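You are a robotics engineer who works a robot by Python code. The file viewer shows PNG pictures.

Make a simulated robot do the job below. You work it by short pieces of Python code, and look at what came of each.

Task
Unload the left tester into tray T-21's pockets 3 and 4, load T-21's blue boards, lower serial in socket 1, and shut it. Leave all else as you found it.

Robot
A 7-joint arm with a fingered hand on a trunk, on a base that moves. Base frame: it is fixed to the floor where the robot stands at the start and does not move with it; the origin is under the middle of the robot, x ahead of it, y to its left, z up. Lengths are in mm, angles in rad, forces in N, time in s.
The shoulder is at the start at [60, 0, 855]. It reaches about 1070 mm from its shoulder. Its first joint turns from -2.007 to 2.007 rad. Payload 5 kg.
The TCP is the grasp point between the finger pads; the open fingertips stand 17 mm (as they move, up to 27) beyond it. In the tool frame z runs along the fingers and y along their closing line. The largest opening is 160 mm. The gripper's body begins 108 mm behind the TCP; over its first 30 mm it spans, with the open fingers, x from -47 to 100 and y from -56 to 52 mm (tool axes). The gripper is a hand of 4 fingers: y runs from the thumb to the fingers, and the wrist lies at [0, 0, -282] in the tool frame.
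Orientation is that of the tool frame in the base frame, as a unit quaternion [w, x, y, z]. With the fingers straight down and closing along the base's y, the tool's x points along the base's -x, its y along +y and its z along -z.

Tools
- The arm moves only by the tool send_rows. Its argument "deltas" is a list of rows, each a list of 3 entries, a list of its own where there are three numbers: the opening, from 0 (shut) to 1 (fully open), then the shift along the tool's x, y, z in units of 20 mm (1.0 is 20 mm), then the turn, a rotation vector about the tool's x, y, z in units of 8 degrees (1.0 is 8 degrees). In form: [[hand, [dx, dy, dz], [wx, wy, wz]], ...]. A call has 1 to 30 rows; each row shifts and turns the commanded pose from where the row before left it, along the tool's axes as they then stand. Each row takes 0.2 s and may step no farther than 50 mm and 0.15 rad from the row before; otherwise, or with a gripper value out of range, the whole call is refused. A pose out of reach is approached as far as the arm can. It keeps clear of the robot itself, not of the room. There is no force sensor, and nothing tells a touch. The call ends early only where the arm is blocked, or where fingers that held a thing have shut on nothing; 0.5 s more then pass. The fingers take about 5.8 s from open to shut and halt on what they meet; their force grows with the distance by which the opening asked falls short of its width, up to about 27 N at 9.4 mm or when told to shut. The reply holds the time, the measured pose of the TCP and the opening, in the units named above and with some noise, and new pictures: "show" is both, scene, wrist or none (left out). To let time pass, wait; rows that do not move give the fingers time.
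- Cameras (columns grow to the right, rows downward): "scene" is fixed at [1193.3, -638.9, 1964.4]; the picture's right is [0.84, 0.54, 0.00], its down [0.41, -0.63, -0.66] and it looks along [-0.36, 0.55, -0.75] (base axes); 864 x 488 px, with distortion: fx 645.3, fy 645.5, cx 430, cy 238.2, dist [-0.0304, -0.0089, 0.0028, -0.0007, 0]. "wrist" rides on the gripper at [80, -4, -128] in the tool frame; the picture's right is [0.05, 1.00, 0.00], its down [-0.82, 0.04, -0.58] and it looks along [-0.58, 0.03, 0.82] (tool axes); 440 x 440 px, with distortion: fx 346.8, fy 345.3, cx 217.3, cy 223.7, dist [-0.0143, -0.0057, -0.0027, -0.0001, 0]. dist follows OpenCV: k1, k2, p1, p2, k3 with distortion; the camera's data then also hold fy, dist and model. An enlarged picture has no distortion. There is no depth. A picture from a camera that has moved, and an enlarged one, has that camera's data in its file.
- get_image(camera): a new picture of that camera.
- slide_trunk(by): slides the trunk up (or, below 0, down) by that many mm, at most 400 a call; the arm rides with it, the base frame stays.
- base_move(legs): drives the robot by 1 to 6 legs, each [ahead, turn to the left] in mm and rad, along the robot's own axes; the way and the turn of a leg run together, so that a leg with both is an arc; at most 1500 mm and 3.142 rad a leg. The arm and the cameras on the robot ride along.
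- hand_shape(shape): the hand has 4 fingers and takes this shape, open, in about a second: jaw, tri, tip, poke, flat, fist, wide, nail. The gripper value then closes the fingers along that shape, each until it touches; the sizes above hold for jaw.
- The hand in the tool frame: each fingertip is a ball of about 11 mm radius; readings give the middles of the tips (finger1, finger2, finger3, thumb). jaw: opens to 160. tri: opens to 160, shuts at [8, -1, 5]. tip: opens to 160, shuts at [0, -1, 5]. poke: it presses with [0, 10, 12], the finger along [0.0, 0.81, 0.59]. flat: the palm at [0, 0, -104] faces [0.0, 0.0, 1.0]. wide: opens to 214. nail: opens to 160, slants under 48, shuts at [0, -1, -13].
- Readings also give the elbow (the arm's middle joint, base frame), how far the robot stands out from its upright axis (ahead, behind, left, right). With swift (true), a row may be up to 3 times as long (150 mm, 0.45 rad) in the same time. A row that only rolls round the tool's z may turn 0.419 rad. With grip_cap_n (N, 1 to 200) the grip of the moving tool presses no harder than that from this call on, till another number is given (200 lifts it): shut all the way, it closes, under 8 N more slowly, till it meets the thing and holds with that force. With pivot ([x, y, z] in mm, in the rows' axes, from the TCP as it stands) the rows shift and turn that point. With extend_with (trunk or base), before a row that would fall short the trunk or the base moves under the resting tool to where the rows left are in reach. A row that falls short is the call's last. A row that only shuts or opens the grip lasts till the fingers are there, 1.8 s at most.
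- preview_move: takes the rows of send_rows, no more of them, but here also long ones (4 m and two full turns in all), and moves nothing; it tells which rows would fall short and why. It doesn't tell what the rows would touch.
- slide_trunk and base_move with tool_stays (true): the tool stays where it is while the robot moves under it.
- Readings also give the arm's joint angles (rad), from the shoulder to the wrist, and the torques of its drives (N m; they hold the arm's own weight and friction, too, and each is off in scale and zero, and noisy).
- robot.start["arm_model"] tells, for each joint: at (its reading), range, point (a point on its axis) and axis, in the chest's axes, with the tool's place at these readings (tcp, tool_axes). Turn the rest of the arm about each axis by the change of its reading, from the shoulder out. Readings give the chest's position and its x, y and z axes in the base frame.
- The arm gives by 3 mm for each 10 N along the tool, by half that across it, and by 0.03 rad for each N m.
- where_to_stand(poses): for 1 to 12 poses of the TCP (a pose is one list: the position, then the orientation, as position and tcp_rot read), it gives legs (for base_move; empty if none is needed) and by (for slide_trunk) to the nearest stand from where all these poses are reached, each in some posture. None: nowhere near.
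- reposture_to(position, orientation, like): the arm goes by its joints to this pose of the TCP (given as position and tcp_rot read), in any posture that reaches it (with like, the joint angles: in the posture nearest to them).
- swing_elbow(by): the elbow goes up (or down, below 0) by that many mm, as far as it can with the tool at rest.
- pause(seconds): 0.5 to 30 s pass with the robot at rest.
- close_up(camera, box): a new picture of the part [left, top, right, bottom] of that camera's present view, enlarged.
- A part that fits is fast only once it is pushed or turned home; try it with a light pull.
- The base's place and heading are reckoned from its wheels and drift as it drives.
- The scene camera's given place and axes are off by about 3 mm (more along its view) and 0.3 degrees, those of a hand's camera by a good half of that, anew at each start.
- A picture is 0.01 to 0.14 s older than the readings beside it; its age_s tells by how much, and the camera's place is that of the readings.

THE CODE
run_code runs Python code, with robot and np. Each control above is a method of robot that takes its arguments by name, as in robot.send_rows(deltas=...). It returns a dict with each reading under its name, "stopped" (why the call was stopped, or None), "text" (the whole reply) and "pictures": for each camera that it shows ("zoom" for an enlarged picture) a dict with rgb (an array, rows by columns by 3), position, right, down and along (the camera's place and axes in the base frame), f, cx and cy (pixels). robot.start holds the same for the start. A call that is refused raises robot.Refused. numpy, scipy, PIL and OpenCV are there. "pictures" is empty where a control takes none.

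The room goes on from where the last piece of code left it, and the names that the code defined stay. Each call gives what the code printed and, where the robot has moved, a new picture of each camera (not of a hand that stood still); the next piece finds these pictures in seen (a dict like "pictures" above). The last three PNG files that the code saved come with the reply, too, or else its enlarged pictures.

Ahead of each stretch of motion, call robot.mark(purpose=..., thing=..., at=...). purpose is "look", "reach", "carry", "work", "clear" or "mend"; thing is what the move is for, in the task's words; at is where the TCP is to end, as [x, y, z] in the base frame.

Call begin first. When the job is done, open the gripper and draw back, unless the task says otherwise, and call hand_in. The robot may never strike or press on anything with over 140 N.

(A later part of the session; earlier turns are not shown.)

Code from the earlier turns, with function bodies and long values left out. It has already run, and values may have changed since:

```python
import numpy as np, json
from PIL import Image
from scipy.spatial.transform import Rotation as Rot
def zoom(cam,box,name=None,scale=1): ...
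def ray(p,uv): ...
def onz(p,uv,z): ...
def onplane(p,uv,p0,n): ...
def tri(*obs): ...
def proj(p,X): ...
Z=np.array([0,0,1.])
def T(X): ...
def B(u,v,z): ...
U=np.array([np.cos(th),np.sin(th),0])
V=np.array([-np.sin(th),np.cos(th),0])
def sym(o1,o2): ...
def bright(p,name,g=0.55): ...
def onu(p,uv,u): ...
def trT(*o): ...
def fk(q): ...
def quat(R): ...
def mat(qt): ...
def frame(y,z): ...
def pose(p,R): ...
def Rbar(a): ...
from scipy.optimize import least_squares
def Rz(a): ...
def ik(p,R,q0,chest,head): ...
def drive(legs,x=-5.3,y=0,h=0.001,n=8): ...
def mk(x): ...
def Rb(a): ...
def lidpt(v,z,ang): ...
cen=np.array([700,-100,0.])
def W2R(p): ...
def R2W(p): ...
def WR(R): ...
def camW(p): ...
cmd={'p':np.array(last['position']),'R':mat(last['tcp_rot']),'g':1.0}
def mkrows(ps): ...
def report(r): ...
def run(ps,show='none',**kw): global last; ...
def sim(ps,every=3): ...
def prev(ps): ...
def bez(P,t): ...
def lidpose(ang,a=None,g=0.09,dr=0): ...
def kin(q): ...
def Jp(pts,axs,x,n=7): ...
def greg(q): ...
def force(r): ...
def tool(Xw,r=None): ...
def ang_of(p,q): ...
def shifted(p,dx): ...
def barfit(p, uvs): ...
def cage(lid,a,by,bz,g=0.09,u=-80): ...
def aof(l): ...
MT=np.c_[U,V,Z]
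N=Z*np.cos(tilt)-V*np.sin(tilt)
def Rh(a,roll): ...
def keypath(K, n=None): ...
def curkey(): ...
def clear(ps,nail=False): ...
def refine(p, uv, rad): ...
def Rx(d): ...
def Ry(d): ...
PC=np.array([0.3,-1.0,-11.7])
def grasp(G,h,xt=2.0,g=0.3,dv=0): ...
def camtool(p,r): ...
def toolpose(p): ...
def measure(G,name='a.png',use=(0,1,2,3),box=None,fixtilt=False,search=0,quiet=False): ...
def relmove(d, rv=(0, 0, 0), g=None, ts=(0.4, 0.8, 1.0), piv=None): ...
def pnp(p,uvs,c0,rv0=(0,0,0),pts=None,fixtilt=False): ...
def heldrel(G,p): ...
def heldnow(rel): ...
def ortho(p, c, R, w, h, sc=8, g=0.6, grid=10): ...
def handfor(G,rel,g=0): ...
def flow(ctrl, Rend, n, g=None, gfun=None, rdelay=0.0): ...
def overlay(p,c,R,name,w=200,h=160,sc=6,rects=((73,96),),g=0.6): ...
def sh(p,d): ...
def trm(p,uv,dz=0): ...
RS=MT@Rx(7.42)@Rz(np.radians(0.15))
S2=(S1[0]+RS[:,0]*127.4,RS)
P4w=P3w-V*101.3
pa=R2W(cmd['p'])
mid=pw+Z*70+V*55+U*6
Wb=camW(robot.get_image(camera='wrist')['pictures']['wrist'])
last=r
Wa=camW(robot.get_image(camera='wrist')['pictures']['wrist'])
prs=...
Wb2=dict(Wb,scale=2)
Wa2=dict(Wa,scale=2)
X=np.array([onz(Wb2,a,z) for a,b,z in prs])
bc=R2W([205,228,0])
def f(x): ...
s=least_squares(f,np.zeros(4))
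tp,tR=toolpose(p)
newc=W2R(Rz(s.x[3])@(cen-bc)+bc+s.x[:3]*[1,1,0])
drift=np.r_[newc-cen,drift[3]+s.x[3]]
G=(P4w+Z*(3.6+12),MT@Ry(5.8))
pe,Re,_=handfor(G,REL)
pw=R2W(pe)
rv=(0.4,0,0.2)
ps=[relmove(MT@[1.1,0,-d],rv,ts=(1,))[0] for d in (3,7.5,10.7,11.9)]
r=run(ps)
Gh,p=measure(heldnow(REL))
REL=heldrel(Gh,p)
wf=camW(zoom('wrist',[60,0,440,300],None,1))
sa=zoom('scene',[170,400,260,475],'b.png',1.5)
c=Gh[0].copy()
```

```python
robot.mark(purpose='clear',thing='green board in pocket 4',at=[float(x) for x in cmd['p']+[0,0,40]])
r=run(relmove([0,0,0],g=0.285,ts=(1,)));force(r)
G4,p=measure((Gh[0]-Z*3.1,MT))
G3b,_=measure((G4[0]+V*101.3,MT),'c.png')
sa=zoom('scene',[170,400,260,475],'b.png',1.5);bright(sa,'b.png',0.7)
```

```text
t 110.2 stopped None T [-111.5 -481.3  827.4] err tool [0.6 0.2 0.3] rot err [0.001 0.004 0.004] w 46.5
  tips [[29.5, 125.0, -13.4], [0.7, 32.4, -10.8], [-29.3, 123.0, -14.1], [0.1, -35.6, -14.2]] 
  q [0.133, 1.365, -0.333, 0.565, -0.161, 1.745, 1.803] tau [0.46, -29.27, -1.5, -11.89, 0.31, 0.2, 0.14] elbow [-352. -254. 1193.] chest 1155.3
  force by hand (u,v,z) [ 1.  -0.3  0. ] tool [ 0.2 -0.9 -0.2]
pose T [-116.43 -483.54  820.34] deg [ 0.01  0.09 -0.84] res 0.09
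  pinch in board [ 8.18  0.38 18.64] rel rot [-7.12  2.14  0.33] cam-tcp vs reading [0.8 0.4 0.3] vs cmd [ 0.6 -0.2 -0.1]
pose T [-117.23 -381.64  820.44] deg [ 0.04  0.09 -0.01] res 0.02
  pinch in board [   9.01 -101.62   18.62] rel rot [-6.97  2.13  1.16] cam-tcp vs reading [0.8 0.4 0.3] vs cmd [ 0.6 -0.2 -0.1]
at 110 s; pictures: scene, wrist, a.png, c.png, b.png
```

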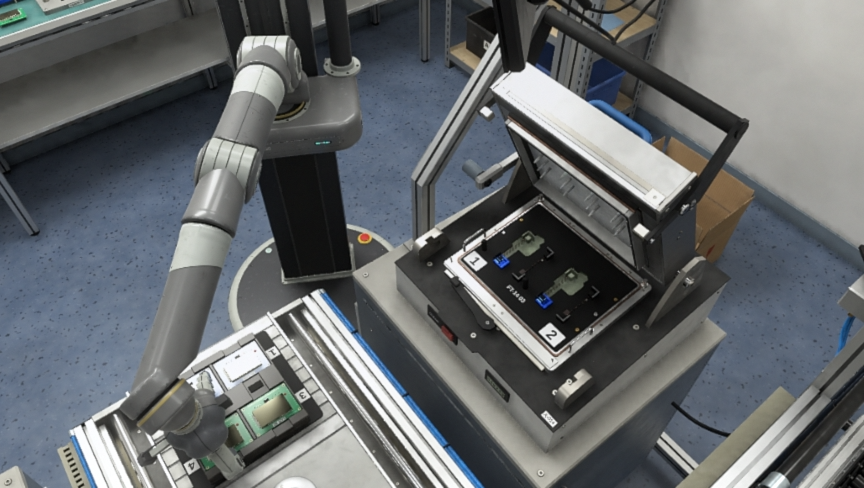

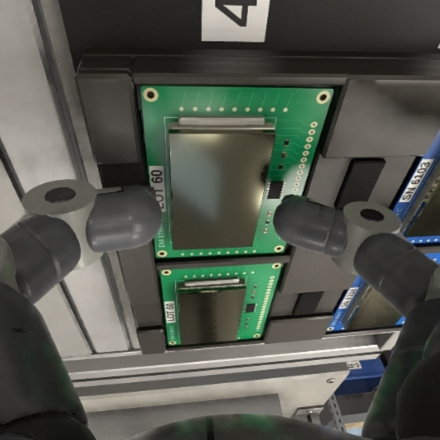

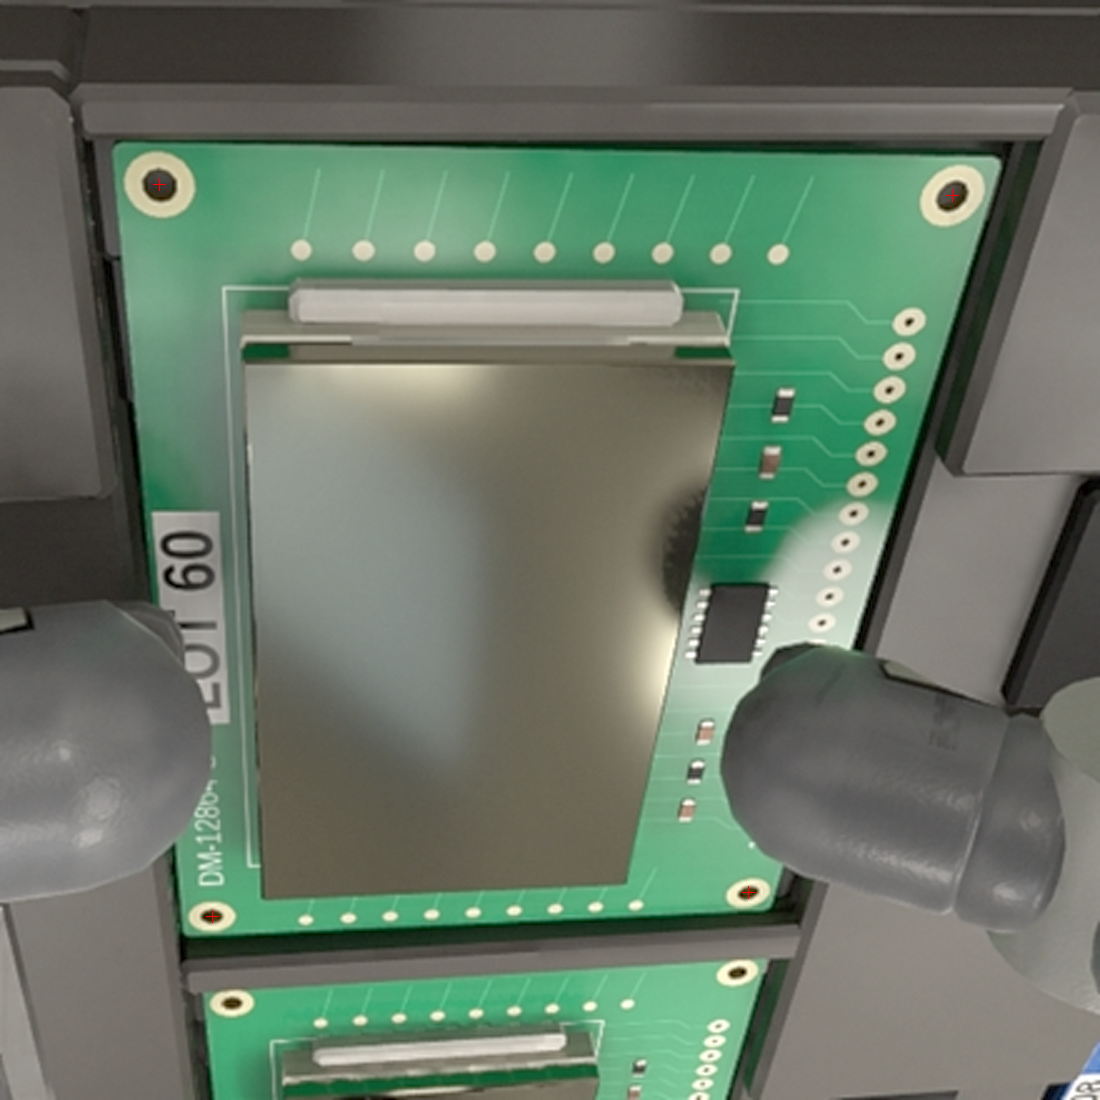

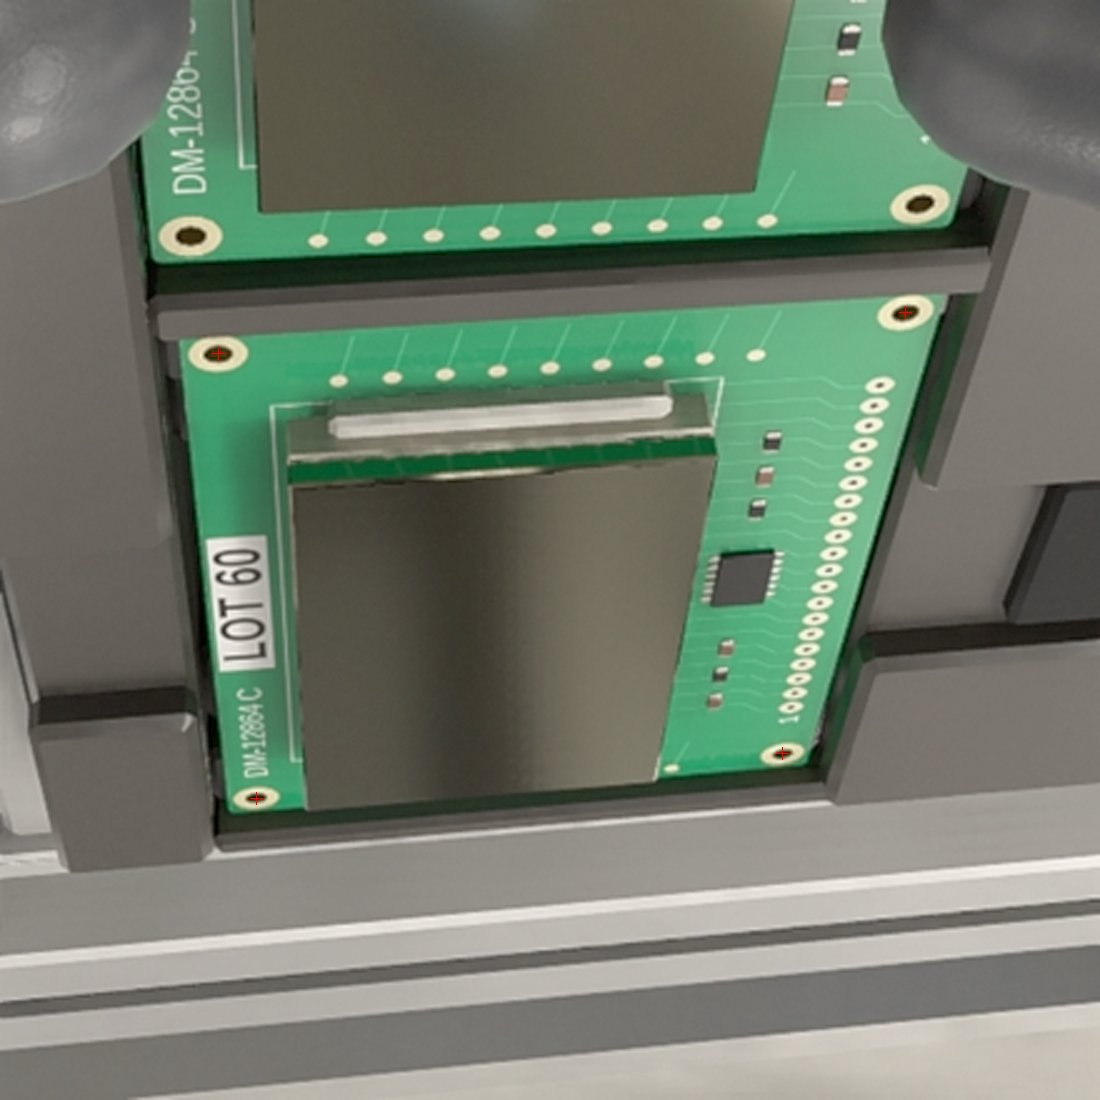

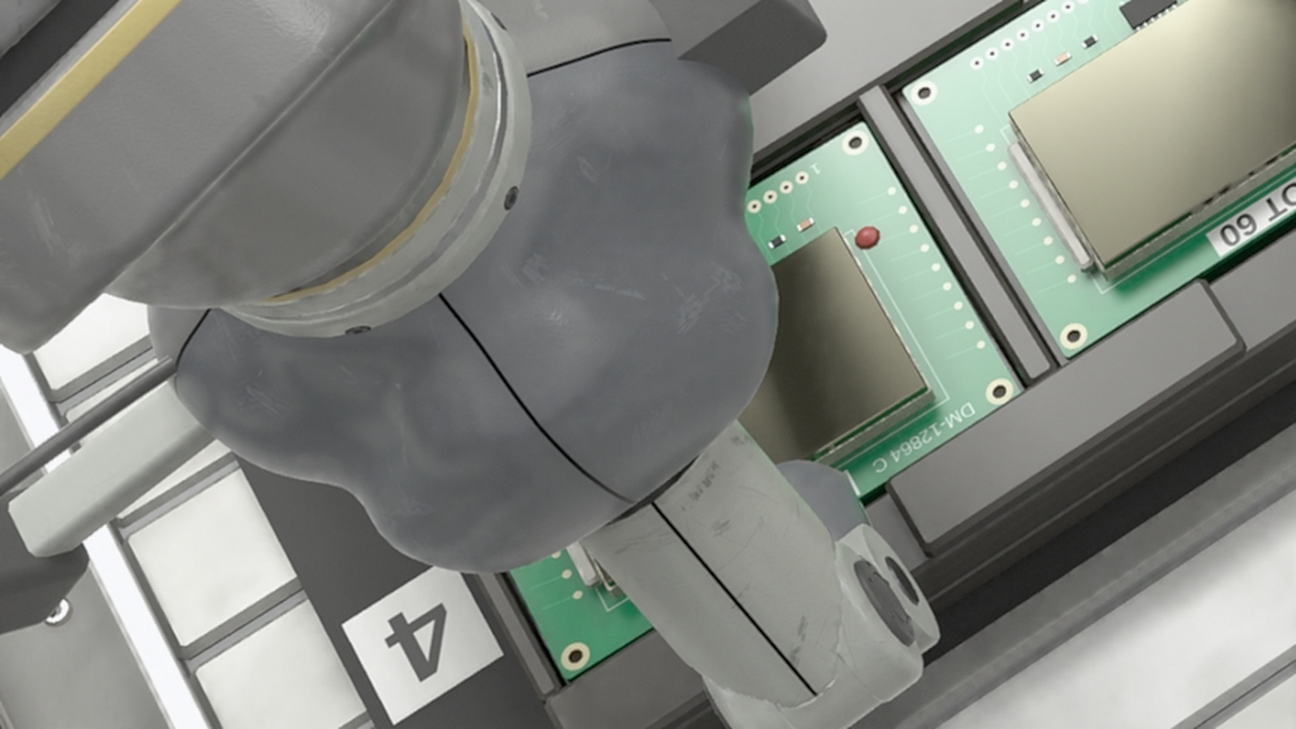

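```python
k6=zoom('scene',[485,222,615,330],'c.png',1.5);bright(k6,'c.png',0.5)
Q1=(B(-238.5,-382,820.4),MT);Q2=(Q1[0]-V*101.3,MT)
def grasp(G,h,xt=2.0,g=0.3,dv=0,rel=12,du=6.5):
    R=G[1]@MT.T@Rh(90-rel,90)@Rx(-xt);c=G[0]+G[1]@np.array([du,dv,h]);return (W2R(c-R@PC),WR(R),g)
pe,Re,_=grasp(Q1,25,xt=2.5,dv=-0.5);pw=R2W(pe);pa=R2W(cmd['p'])
ps=flow([pa+Z*45,pw+Z*35,pw],Re,10,g=0.285)
sim(ps,3);prev(ps)
robot.mark(purpose='reach',thing='blue board SN 6108',at=[float(x) for x in grasp(Q1,13.3)[0]])
r=run(ps);force(r)
Gq,p=measure(Q1)
```

```text
0 tcp [-112. -480.  833.] wrist [ -75. -525. 1110.] elbow [-352. -259. 1205.] [ 0.14  1.35 -0.31  0.59 -0.18  1.74  1.8 ] 0.0
3 tcp [-151. -448.  859.] wrist [-122. -495. 1136.] elbow [-369. -237. 1305.] [ 0.12  1.08 -0.23  1.06 -0.13  1.47  1.86] 0.0
6 tcp [-210. -399.  856.] wrist [-191. -451. 1132.] elbow [-402. -219. 1373.] [ 0.14  0.88 -0.17  1.47 -0.05  1.19  1.89] 0.0
9 tcp [-234. -380.  834.] wrist [-219. -434. 1111.] elbow [-412. -222. 1383.] [ 0.18  0.85 -0.13  1.59 -0.01  1.06  1.91] 0.0
every row is in reach
fingertips at the last pose, as now bent (base frame): [[404.0, -282.0, 849.0], [500.0, -283.0, 849.0], [425.0, -226.0, 862.0], [564.0, -305.0, 849.0]]
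n 10 max step 25.64045417014325 0.012357632719868183
t 112.7 stopped None T [-231.9 -379.8  834. ] err tool [ 0.  -1.7 -0. ] rot err [-0.003 -0.003  0.001] w 46.6
  tips [[30.0, 125.1, -14.6], [0.7, 32.4, -10.8], [-30.0, 124.9, -14.8], [-0.4, -36.6, -13.3]] 
  q [0.059, 0.866, -0.288, 1.587, 0.124, 1.103, 1.794] tau [0.09, -23.27, -2.05, -9.31, 0.33, 0.23, 0.12] elbow [-390. -200. 1376.] chest 1155.3
  force by hand (u,v,z) [1.3 0.  0.3] tool [-0.1 -1.3 -0.4]
pose T [-238.47 -383.44  820.11] deg [0.02 0.02 0.  ] res 1.79
  pinch in board [ 7.77  0.27 25.19] rel rot [-2.73 -0.02 -0.08] cam-tcp vs reading [-0.4 -0.6 -0.1] vs cmd [ 1.3 -0.7 -0.1]
at 113 s; pictures: scene, wrist, c.png, a.png
```

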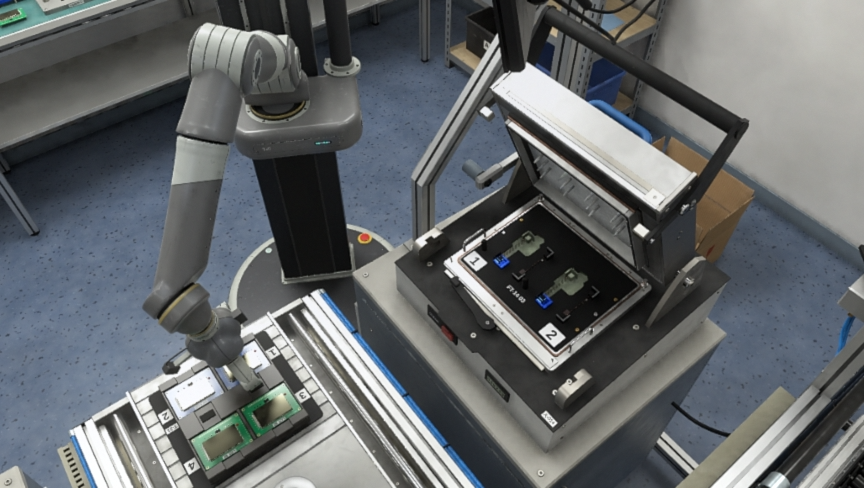

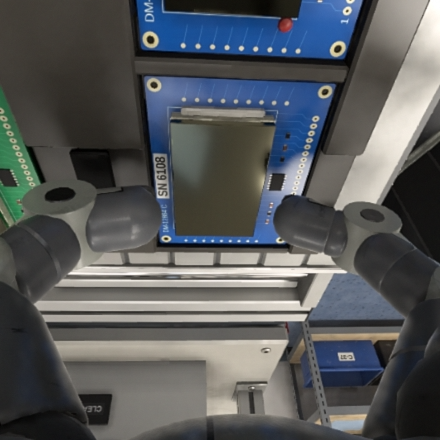

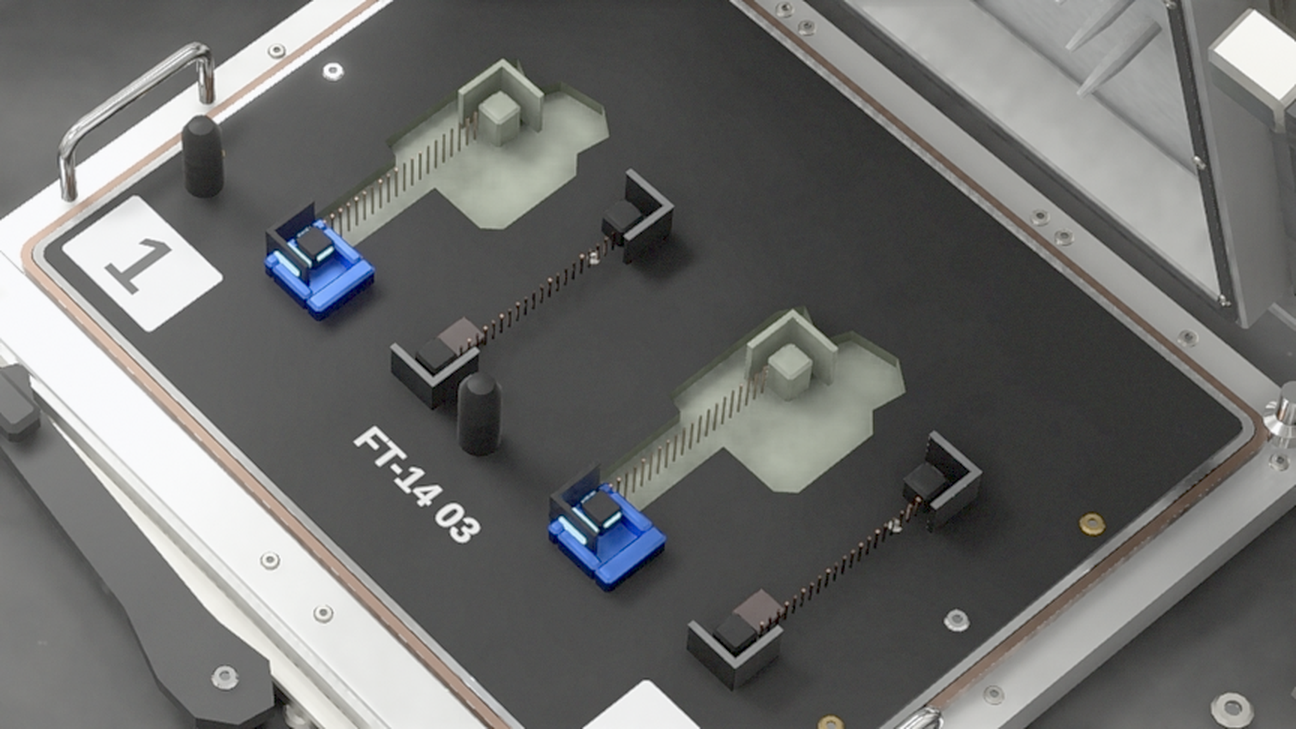

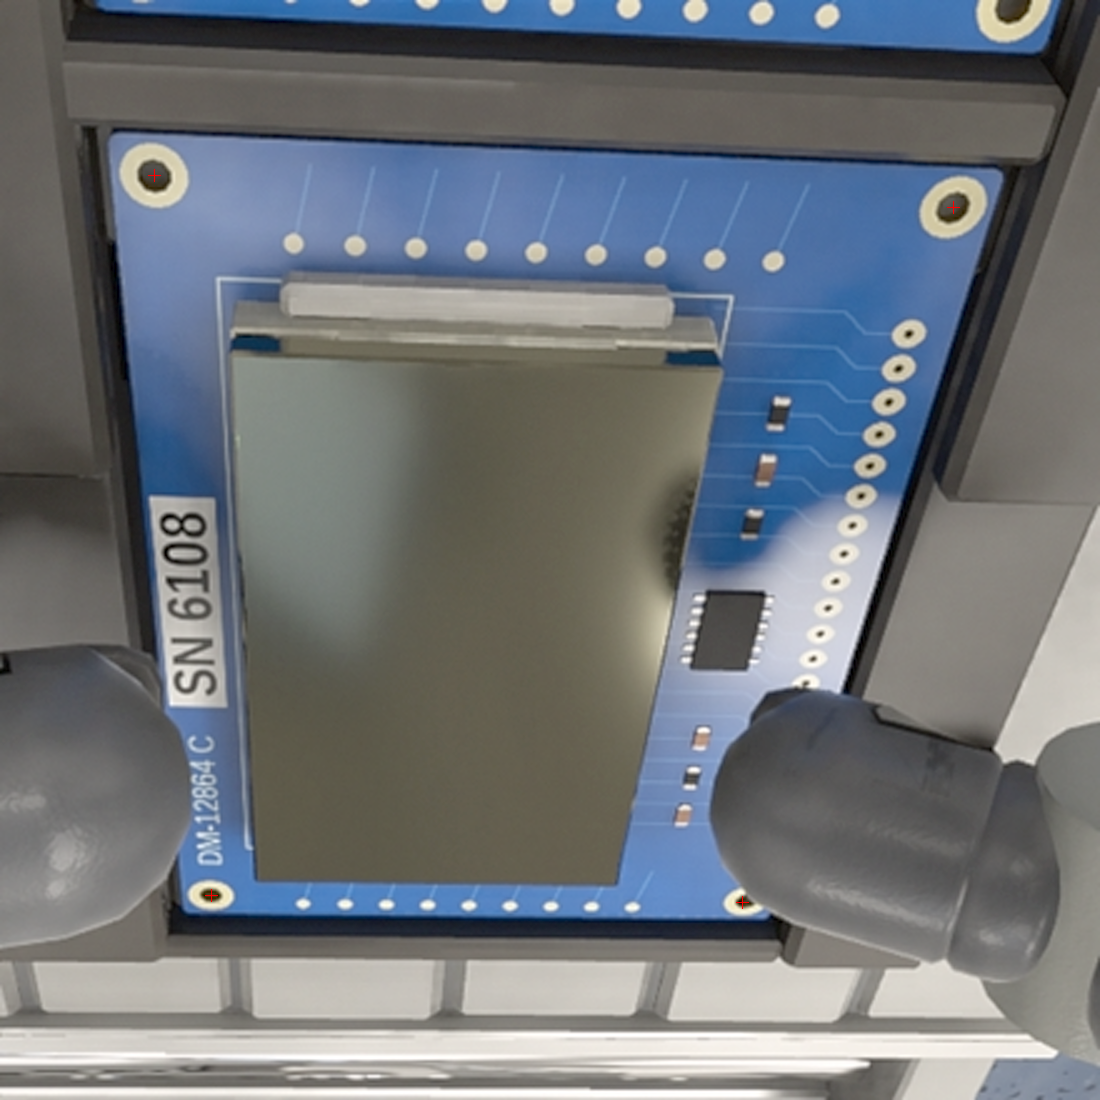

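```python
r=run(relmove(Gq[1]@[-1.3,-0.7,-12.0],(0.2,0,0.1),0.265,ts=(0.35,0.75,1)));force(r)
Gq,p=measure(Gq,'b.png')
```

```text
t 113.8 stopped None T [-234.5 -380.3  824.1] err tool [-0.6 -0.2 -2. ] rot err [ 0.005  0.006 -0.003] w 41.1
  tips [[30.1, 121.1, -11.4], [-0.2, 30.2, -11.8], [-30.3, 120.3, -12.2], [0.2, -34.7, -13.8]] 
  q [0.066, 0.876, -0.283, 1.599, 0.148, 1.065, 1.789] tau [0.79, -21.36, -2.42, -7.28, 0.13, 0.09, 0.17] elbow [-393. -201. 1374.] chest 1155.4
  force by hand (u,v,z) [-0.5  0.1 -2.7] tool [0.4 0.4 2.7]
pose T [-237.78 -382.34  819.9 ] deg [-0.01  0.1   0.14] res 0.12
  pinch in board [ 6.21 -0.19 14.66] rel rot [-2.12  0.26 -0.09] cam-tcp vs reading [ 1.5  0.5 -0.9] vs cmd [1.8 0.6 1.1]
at 114 s; pictures: scene, wrist, b.png
```

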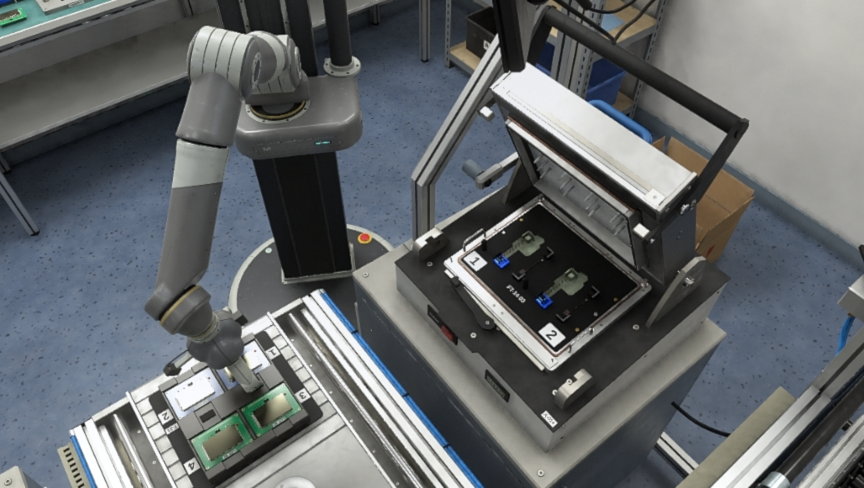

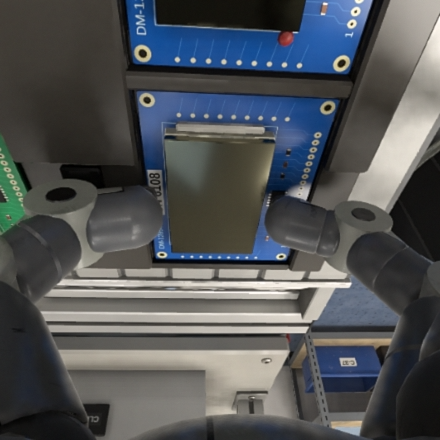

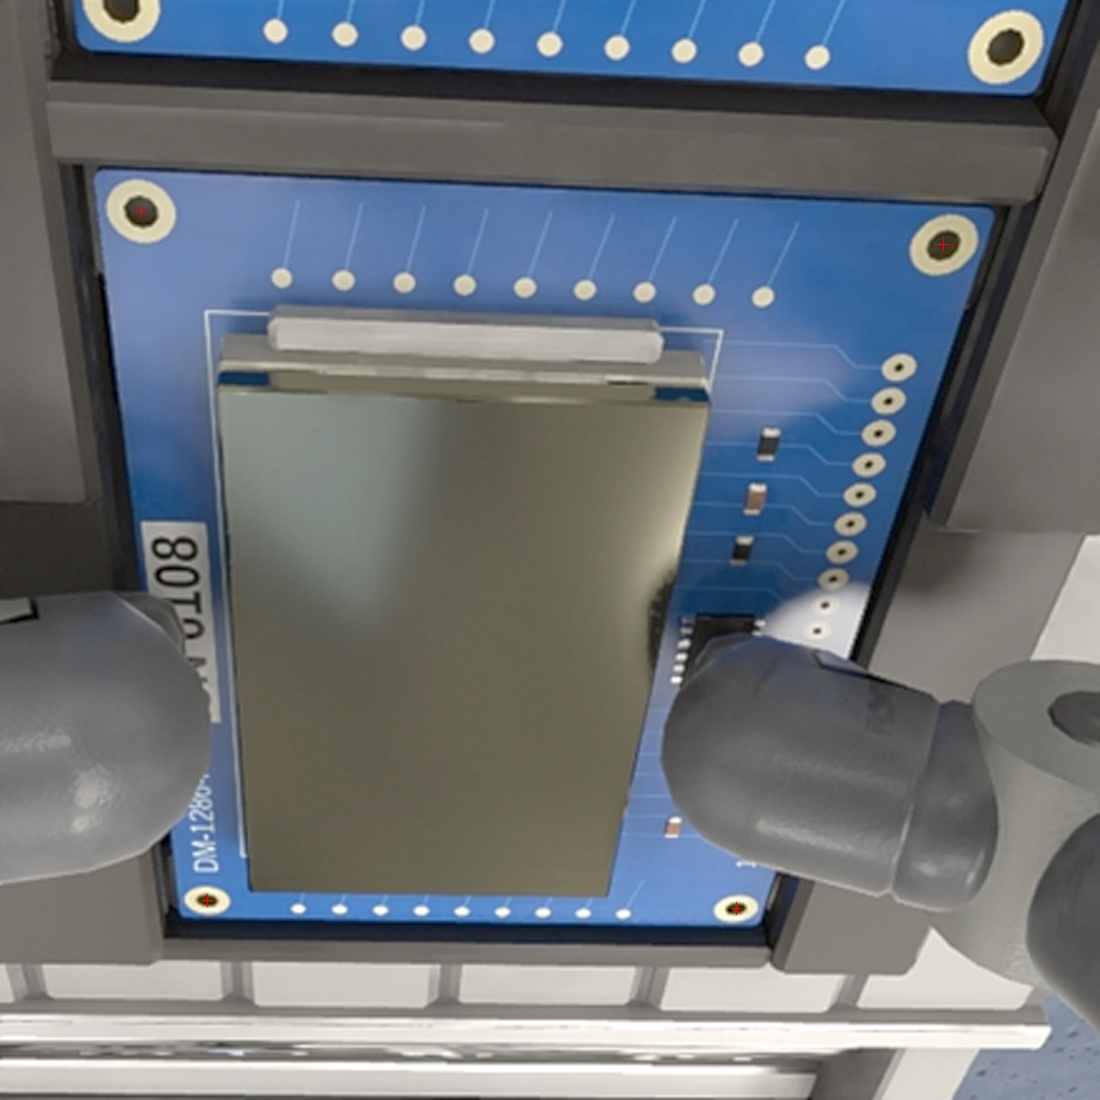

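```python
r=run(relmove([0,0,0],g=0,ts=(1,)),grip_cap_n=4);force(r)
Gq,p=measure(Gq,'b.png');REL=heldrel(Gq,p)
assert r['width']<37
robot.mark(purpose='carry',thing='blue board SN 6108 to socket 2',at=[float(x) for x in grasp(S2,16)[0]])
r=run(relmove(Z*14,ts=(0.12,0.35,0.7,1)));force(r)
Gh,p=measure(heldnow(REL));REL=heldrel(Gh,p)
for t in last['fingertips']: print(np.round(REL[1].T@(np.array(t)-REL[0]),1))
```

```text
t 114.9 stopped None T [-233.9 -380.4  823.8] err tool [-0.4 -0.8 -1.8] rot err [0.001 0.005 0.   ] w 33.2
  tips [[30.5, 115.3, -7.8], [-0.1, 25.7, -12.1], [-29.9, 117.2, -9.6], [-0.3, -30.2, -14.2]] 
  q [0.065, 0.878, -0.283, 1.595, 0.145, 1.068, 1.791] tau [0.16, -22.32, -2.46, -7.85, 0.28, 0.15, 0.16] elbow [-389. -202. 1372.] chest 1155.3
  force by hand (u,v,z) [ 0.2  0.3 -1.3] tool [-0.  -0.2  1.3]
pose T [-239.42 -382.28  821.24] deg [0.04 0.01 0.16] res 0.18
  pinch in board [ 6.85 -0.1  14.01] rel rot [-2.3   0.21  0.1 ] cam-tcp vs reading [-0.2  0.7  0.1] vs cmd [0.7 0.8 1.8]
t 116.2 stopped None T [-234.9 -380.9  836.3] err tool [ 0.3  0.1 -0.3] rot err [0.001 0.005 0.   ] w 30.2
  tips [[29.7, 108.6, -2.8], [0.1, 25.9, -9.9], [-30.5, 108.4, -2.9], [-0.1, -29.2, -13.8]] 
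  q [0.075, 0.852, -0.269, 1.599, 0.113, 1.086, 1.805] tau [0.14, -23.07, -1.55, -10.04, 0.3, 0.32, 0.12] elbow [-397. -202. 1380.] chest 1155.4
  force by hand (u,v,z) [ 1.8 -0.1  0.6] tool [ 0.  -1.8 -0.7]
pose T [-238.94 -383.12  831.42] deg [ 0.17 -0.21 -0.22] res 0.08
  pinch in board [ 7.   -0.29 16.06] rel rot [-2.57  0.43 -0.24] cam-tcp vs reading [ 1.4  0.1 -0.2] vs cmd [ 1.3 -0.3  0.1]
[-102.8  -28.8    6.2]
[-20.   -0.1  15.5]
[-102.8   30.2   18.3]
[35.3  0.1 17. ]
at 116 s; pictures: scene, wrist, b.png, a.png
```

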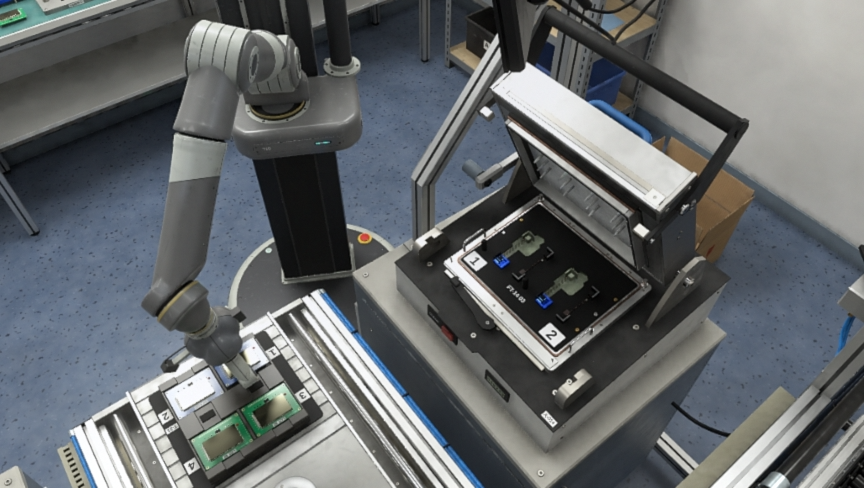

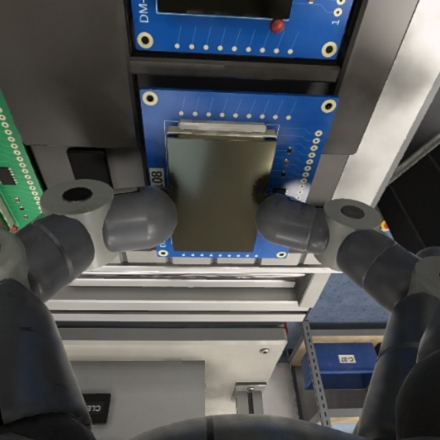

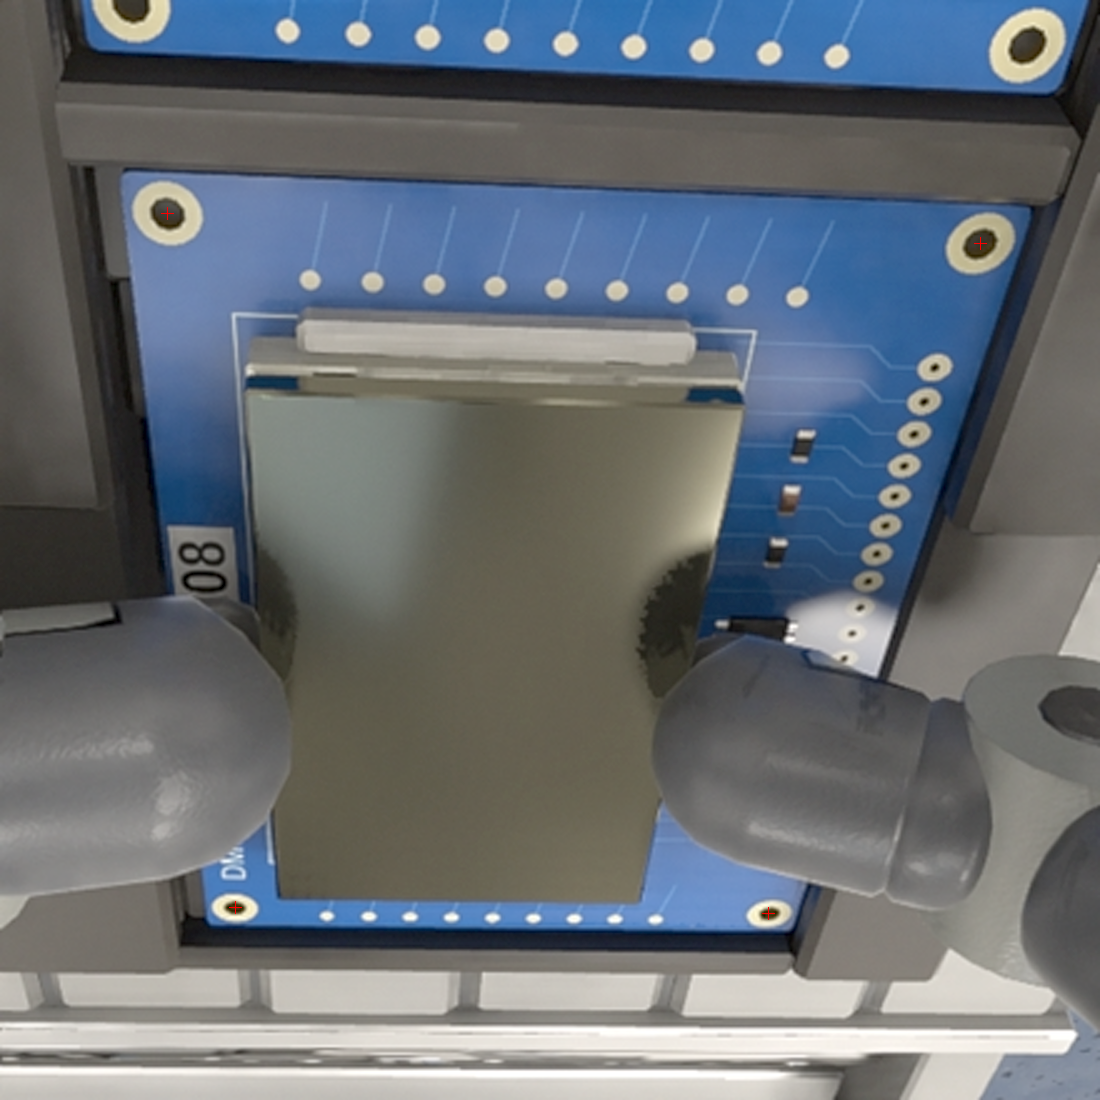

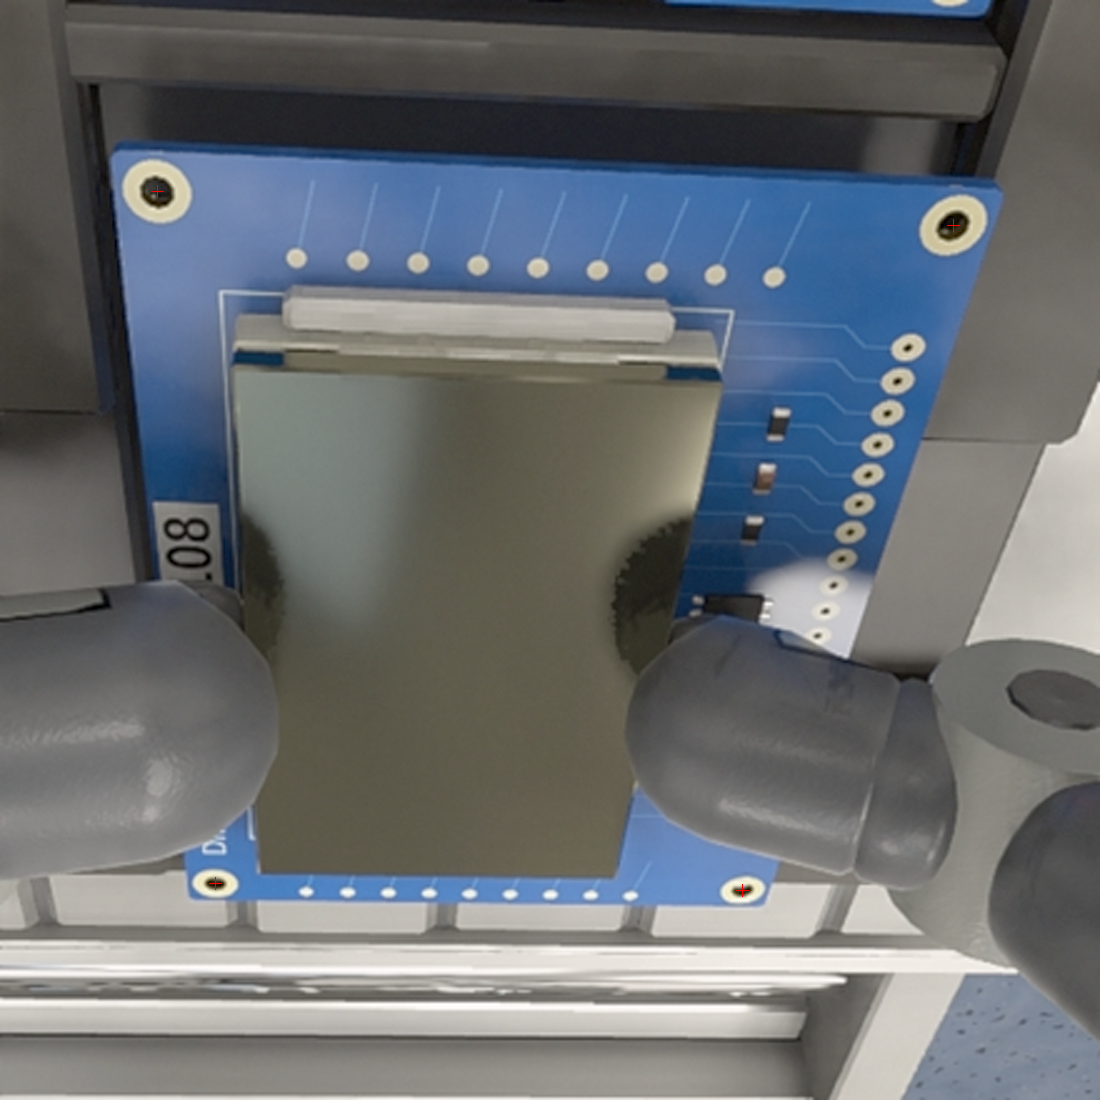

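```python
S2=(B(71.7,197.7,918.4),RS)
for tl in (2.0,1.3):
    G=(S2[0]+N*13,RS@Ry(tl));pe,Re,_=handfor(G,REL);pw=R2W(pe);pa=R2W(cmd['p'])
    ps=flow([pa+Z*140+V*20,B(-40,-80,1030),pw+N*70-V*30-U*8,pw],Re,24)
    clear(ps,True);sim(ps,3);prev(ps)
```

```text
[(559, 3), (556, 3), (549, 3), (539, 3), (523, 3), (501, 3), (474, 3), (442, 3), (408, 3), (374, 3), (339, 3), (304, 3), (269, 3), (233, 3), (196, 3), (159, 3), (123, 3), (91, 3), (63, 3), (40, 3), (24, 3), (13, 3), (8, 3), (7, 3)]
0 tcp [-235. -380.  840.] wrist [-221. -434. 1116.] elbow [-399. -203. 1384.] [ 0.09  0.85 -0.25  1.6   0.1   1.09  1.81] 0.0
3 tcp [-227. -363.  881.] wrist [-213. -419. 1156.] elbow [-414. -190. 1408.] [ 0.08  0.76 -0.22  1.62  0.03  1.15  1.86] 0.0
6 tcp [-188. -297.  936.] wrist [-173. -357. 1211.] elbow [-424. -153. 1438.] [-0.01  0.66 -0.17  1.64 -0.04  1.24  1.99] 0.0
9 tcp [-123. -190.  976.] wrist [-107. -256. 1249.] elbow [-416. -110. 1447.] [-0.16  0.62 -0.11  1.58 -0.07  1.32  2.19] 0.0
12 tcp [-57. -76. 994.] wrist [ -39. -148. 1265.] elbow [-389.  -71. 1432.] [-0.32  0.68 -0.05  1.43 -0.08  1.39  2.39] 0.0
15 tcp [  6.  40. 994.] wrist [  25.  -37. 1263.] elbow [-349.  -28. 1390.] [-0.48  0.82 -0.02  1.17 -0.09  1.47  2.56] 0.0
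18 tcp [ 55. 139. 975.] wrist [  75.   58. 1243.] elbow [-310.   15. 1321.] [-0.6   1.03 -0.01  0.84 -0.12  1.59  2.67] 0.0
21 tcp [ 75. 190. 947.] wrist [  96.  106. 1213.] elbow [-290.   39. 1260.] [-0.66  1.2  -0.01  0.59 -0.15  1.67  2.72] 0.0
23 tcp [ 77. 198. 936.] wrist [  99.  113. 1203.] elbow [-288.   43. 1247.] [-0.66  1.23 -0.01  0.55 -0.15  1.67  2.73] 0.0
every row is in reach
fingertips at the last pose, as now bent (base frame): [[904.0, 156.0, 939.0], [992.0, 155.0, 950.0], [923.0, 210.0, 959.0], [1044.0, 137.0, 949.0]]
n 24 max step 44.22309805220387 0.007788821505021274
[(559, 3), (556, 3), (549, 3), (539, 3), (523, 3), (501, 3), (474, 3), (442, 3), (408, 3), (374, 3), (339, 3), (304, 3), (269, 3), (233, 3), (196, 3), (159, 3), (123, 3), (91, 3), (63, 3), (41, 3), (24, 3), (13, 3), (8, 3), (7, 3)]
0 tcp [-235. -380.  840.] wrist [-221. -434. 1116.] elbow [-399. -203. 1384.] [ 0.09  0.85 -0.25  1.6   0.1   1.09  1.81] 0.0
3 tcp [-227. -363.  881.] wrist [-213. -419. 1157.] elbow [-414. -190. 1409.] [ 0.08  0.76 -0.22  1.62  0.03  1.15  1.86] 0.0
6 tcp [-188. -297.  936.] wrist [-173. -357. 1211.] elbow [-424. -153. 1438.] [-0.01  0.66 -0.17  1.64 -0.03  1.24  1.99] 0.0
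9 tcp [-123. -190.  976.] wrist [-108. -256. 1249.] elbow [-417. -110. 1448.] [-0.16  0.62 -0.11  1.58 -0.06  1.32  2.19] 0.0
12 tcp [-57. -76. 994.] wrist [ -41. -148. 1265.] elbow [-391.  -71. 1433.] [-0.32  0.67 -0.05  1.44 -0.07  1.38  2.39] 0.0
15 tcp [  6.  40. 994.] wrist [  23.  -37. 1264.] elbow [-351.  -28. 1392.] [-0.48  0.81 -0.02  1.19 -0.09  1.46  2.56] 0.0
18 tcp [ 55. 139. 975.] wrist [  72.   58. 1243.] elbow [-312.   15. 1326.] [-0.6   1.02 -0.01  0.86 -0.11  1.56  2.68] 0.0
21 tcp [ 75. 190. 947.] wrist [  93.  105. 1214.] elbow [-293.   39. 1268.] [-0.66  1.18 -0.01  0.63 -0.13  1.63  2.73] 0.0
23 tcp [ 77. 198. 936.] wrist [  95.  113. 1203.] elbow [-290.   43. 1256.] [-0.66  1.21 -0.01  0.6  -0.13  1.63  2.74] 0.0
every row is in reach
fingertips at the last pose, as now bent (base frame): [[904.0, 157.0, 938.0], [991.0, 155.0, 950.0], [922.0, 210.0, 957.0], [1043.0, 137.0, 949.0]]
n 24 max step 44.22100477989833 0.007599417307764447
at 116 s; pictures: scene, wrist
```

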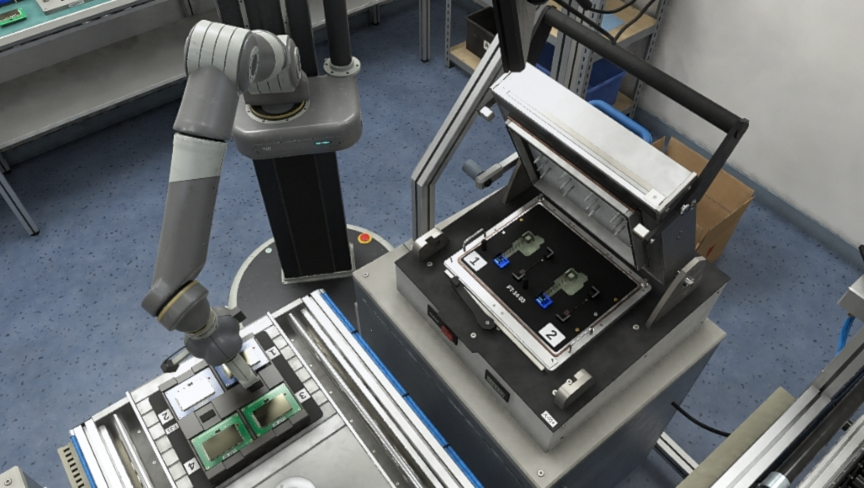

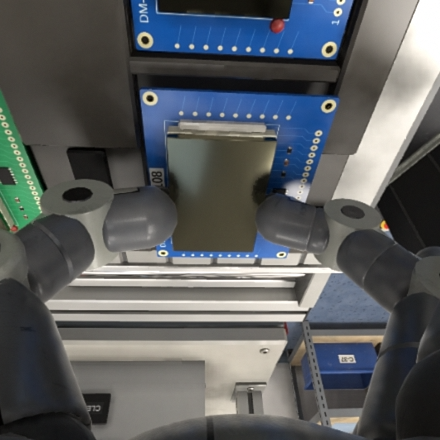

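```python
G=(S2[0]+N*13,RS@Ry(1.8));pe,Re,_=handfor(G,REL);pw=R2W(pe);pa=R2W(cmd['p'])
ps=flow([pa+Z*140+V*20,B(-40,-80,1030),pw+N*70-V*30-U*8,pw],Re,24)
r=run(ps);force(r)
Gh,p=measure(heldnow(REL),box=[105,30,365,290]);REL=heldrel(Gh,p);bright(p,'a.png',0.5)
sa=zoom('scene',[525,262,610,330],'b.png',1.5);bright(sa,'b.png',0.55)
overlay(p,S2[0]+N*3.2,RS,'c.png',w=140,h=130,sc=8,rects=((76.6,99.8),),g=0.5)
```

```text
t 121.5 stopped None T [ 77.  199.1 937.6] err tool [-1.8  0.4 -1. ] rot err [ 0.004  0.003 -0.003] w 30.1
  tips [[30.5, 106.2, -0.4], [0.1, 25.9, -9.9], [-30.7, 106.0, -1.5], [-0.2, -28.9, -11.9]] 
  q [-0.714, 1.229, -0.187, 0.564, 0.009, 1.682, 2.681] tau [0.62, -29.82, -0.13, -12.3, 1.0, 0.14, 0.16] elbow [-294.   60. 1247.] chest 1155.1
  force by hand (u,v,z) [0.8 0.6 0.5] tool [-0.7 -0.8 -0.3]
pose T [ 71.3  198.5  931.43] deg [7.28 2.17 0.58] res 0.19
  pinch in board [ 6.96 -0.28 16.19] rel rot [-2.15  0.48 -0.26] cam-tcp vs reading [-0.   1.2 -1.3] vs cmd [-0.3  2.5  0.2]
at 121 s; pictures: scene, wrist, a.png, b.png, c.png
```

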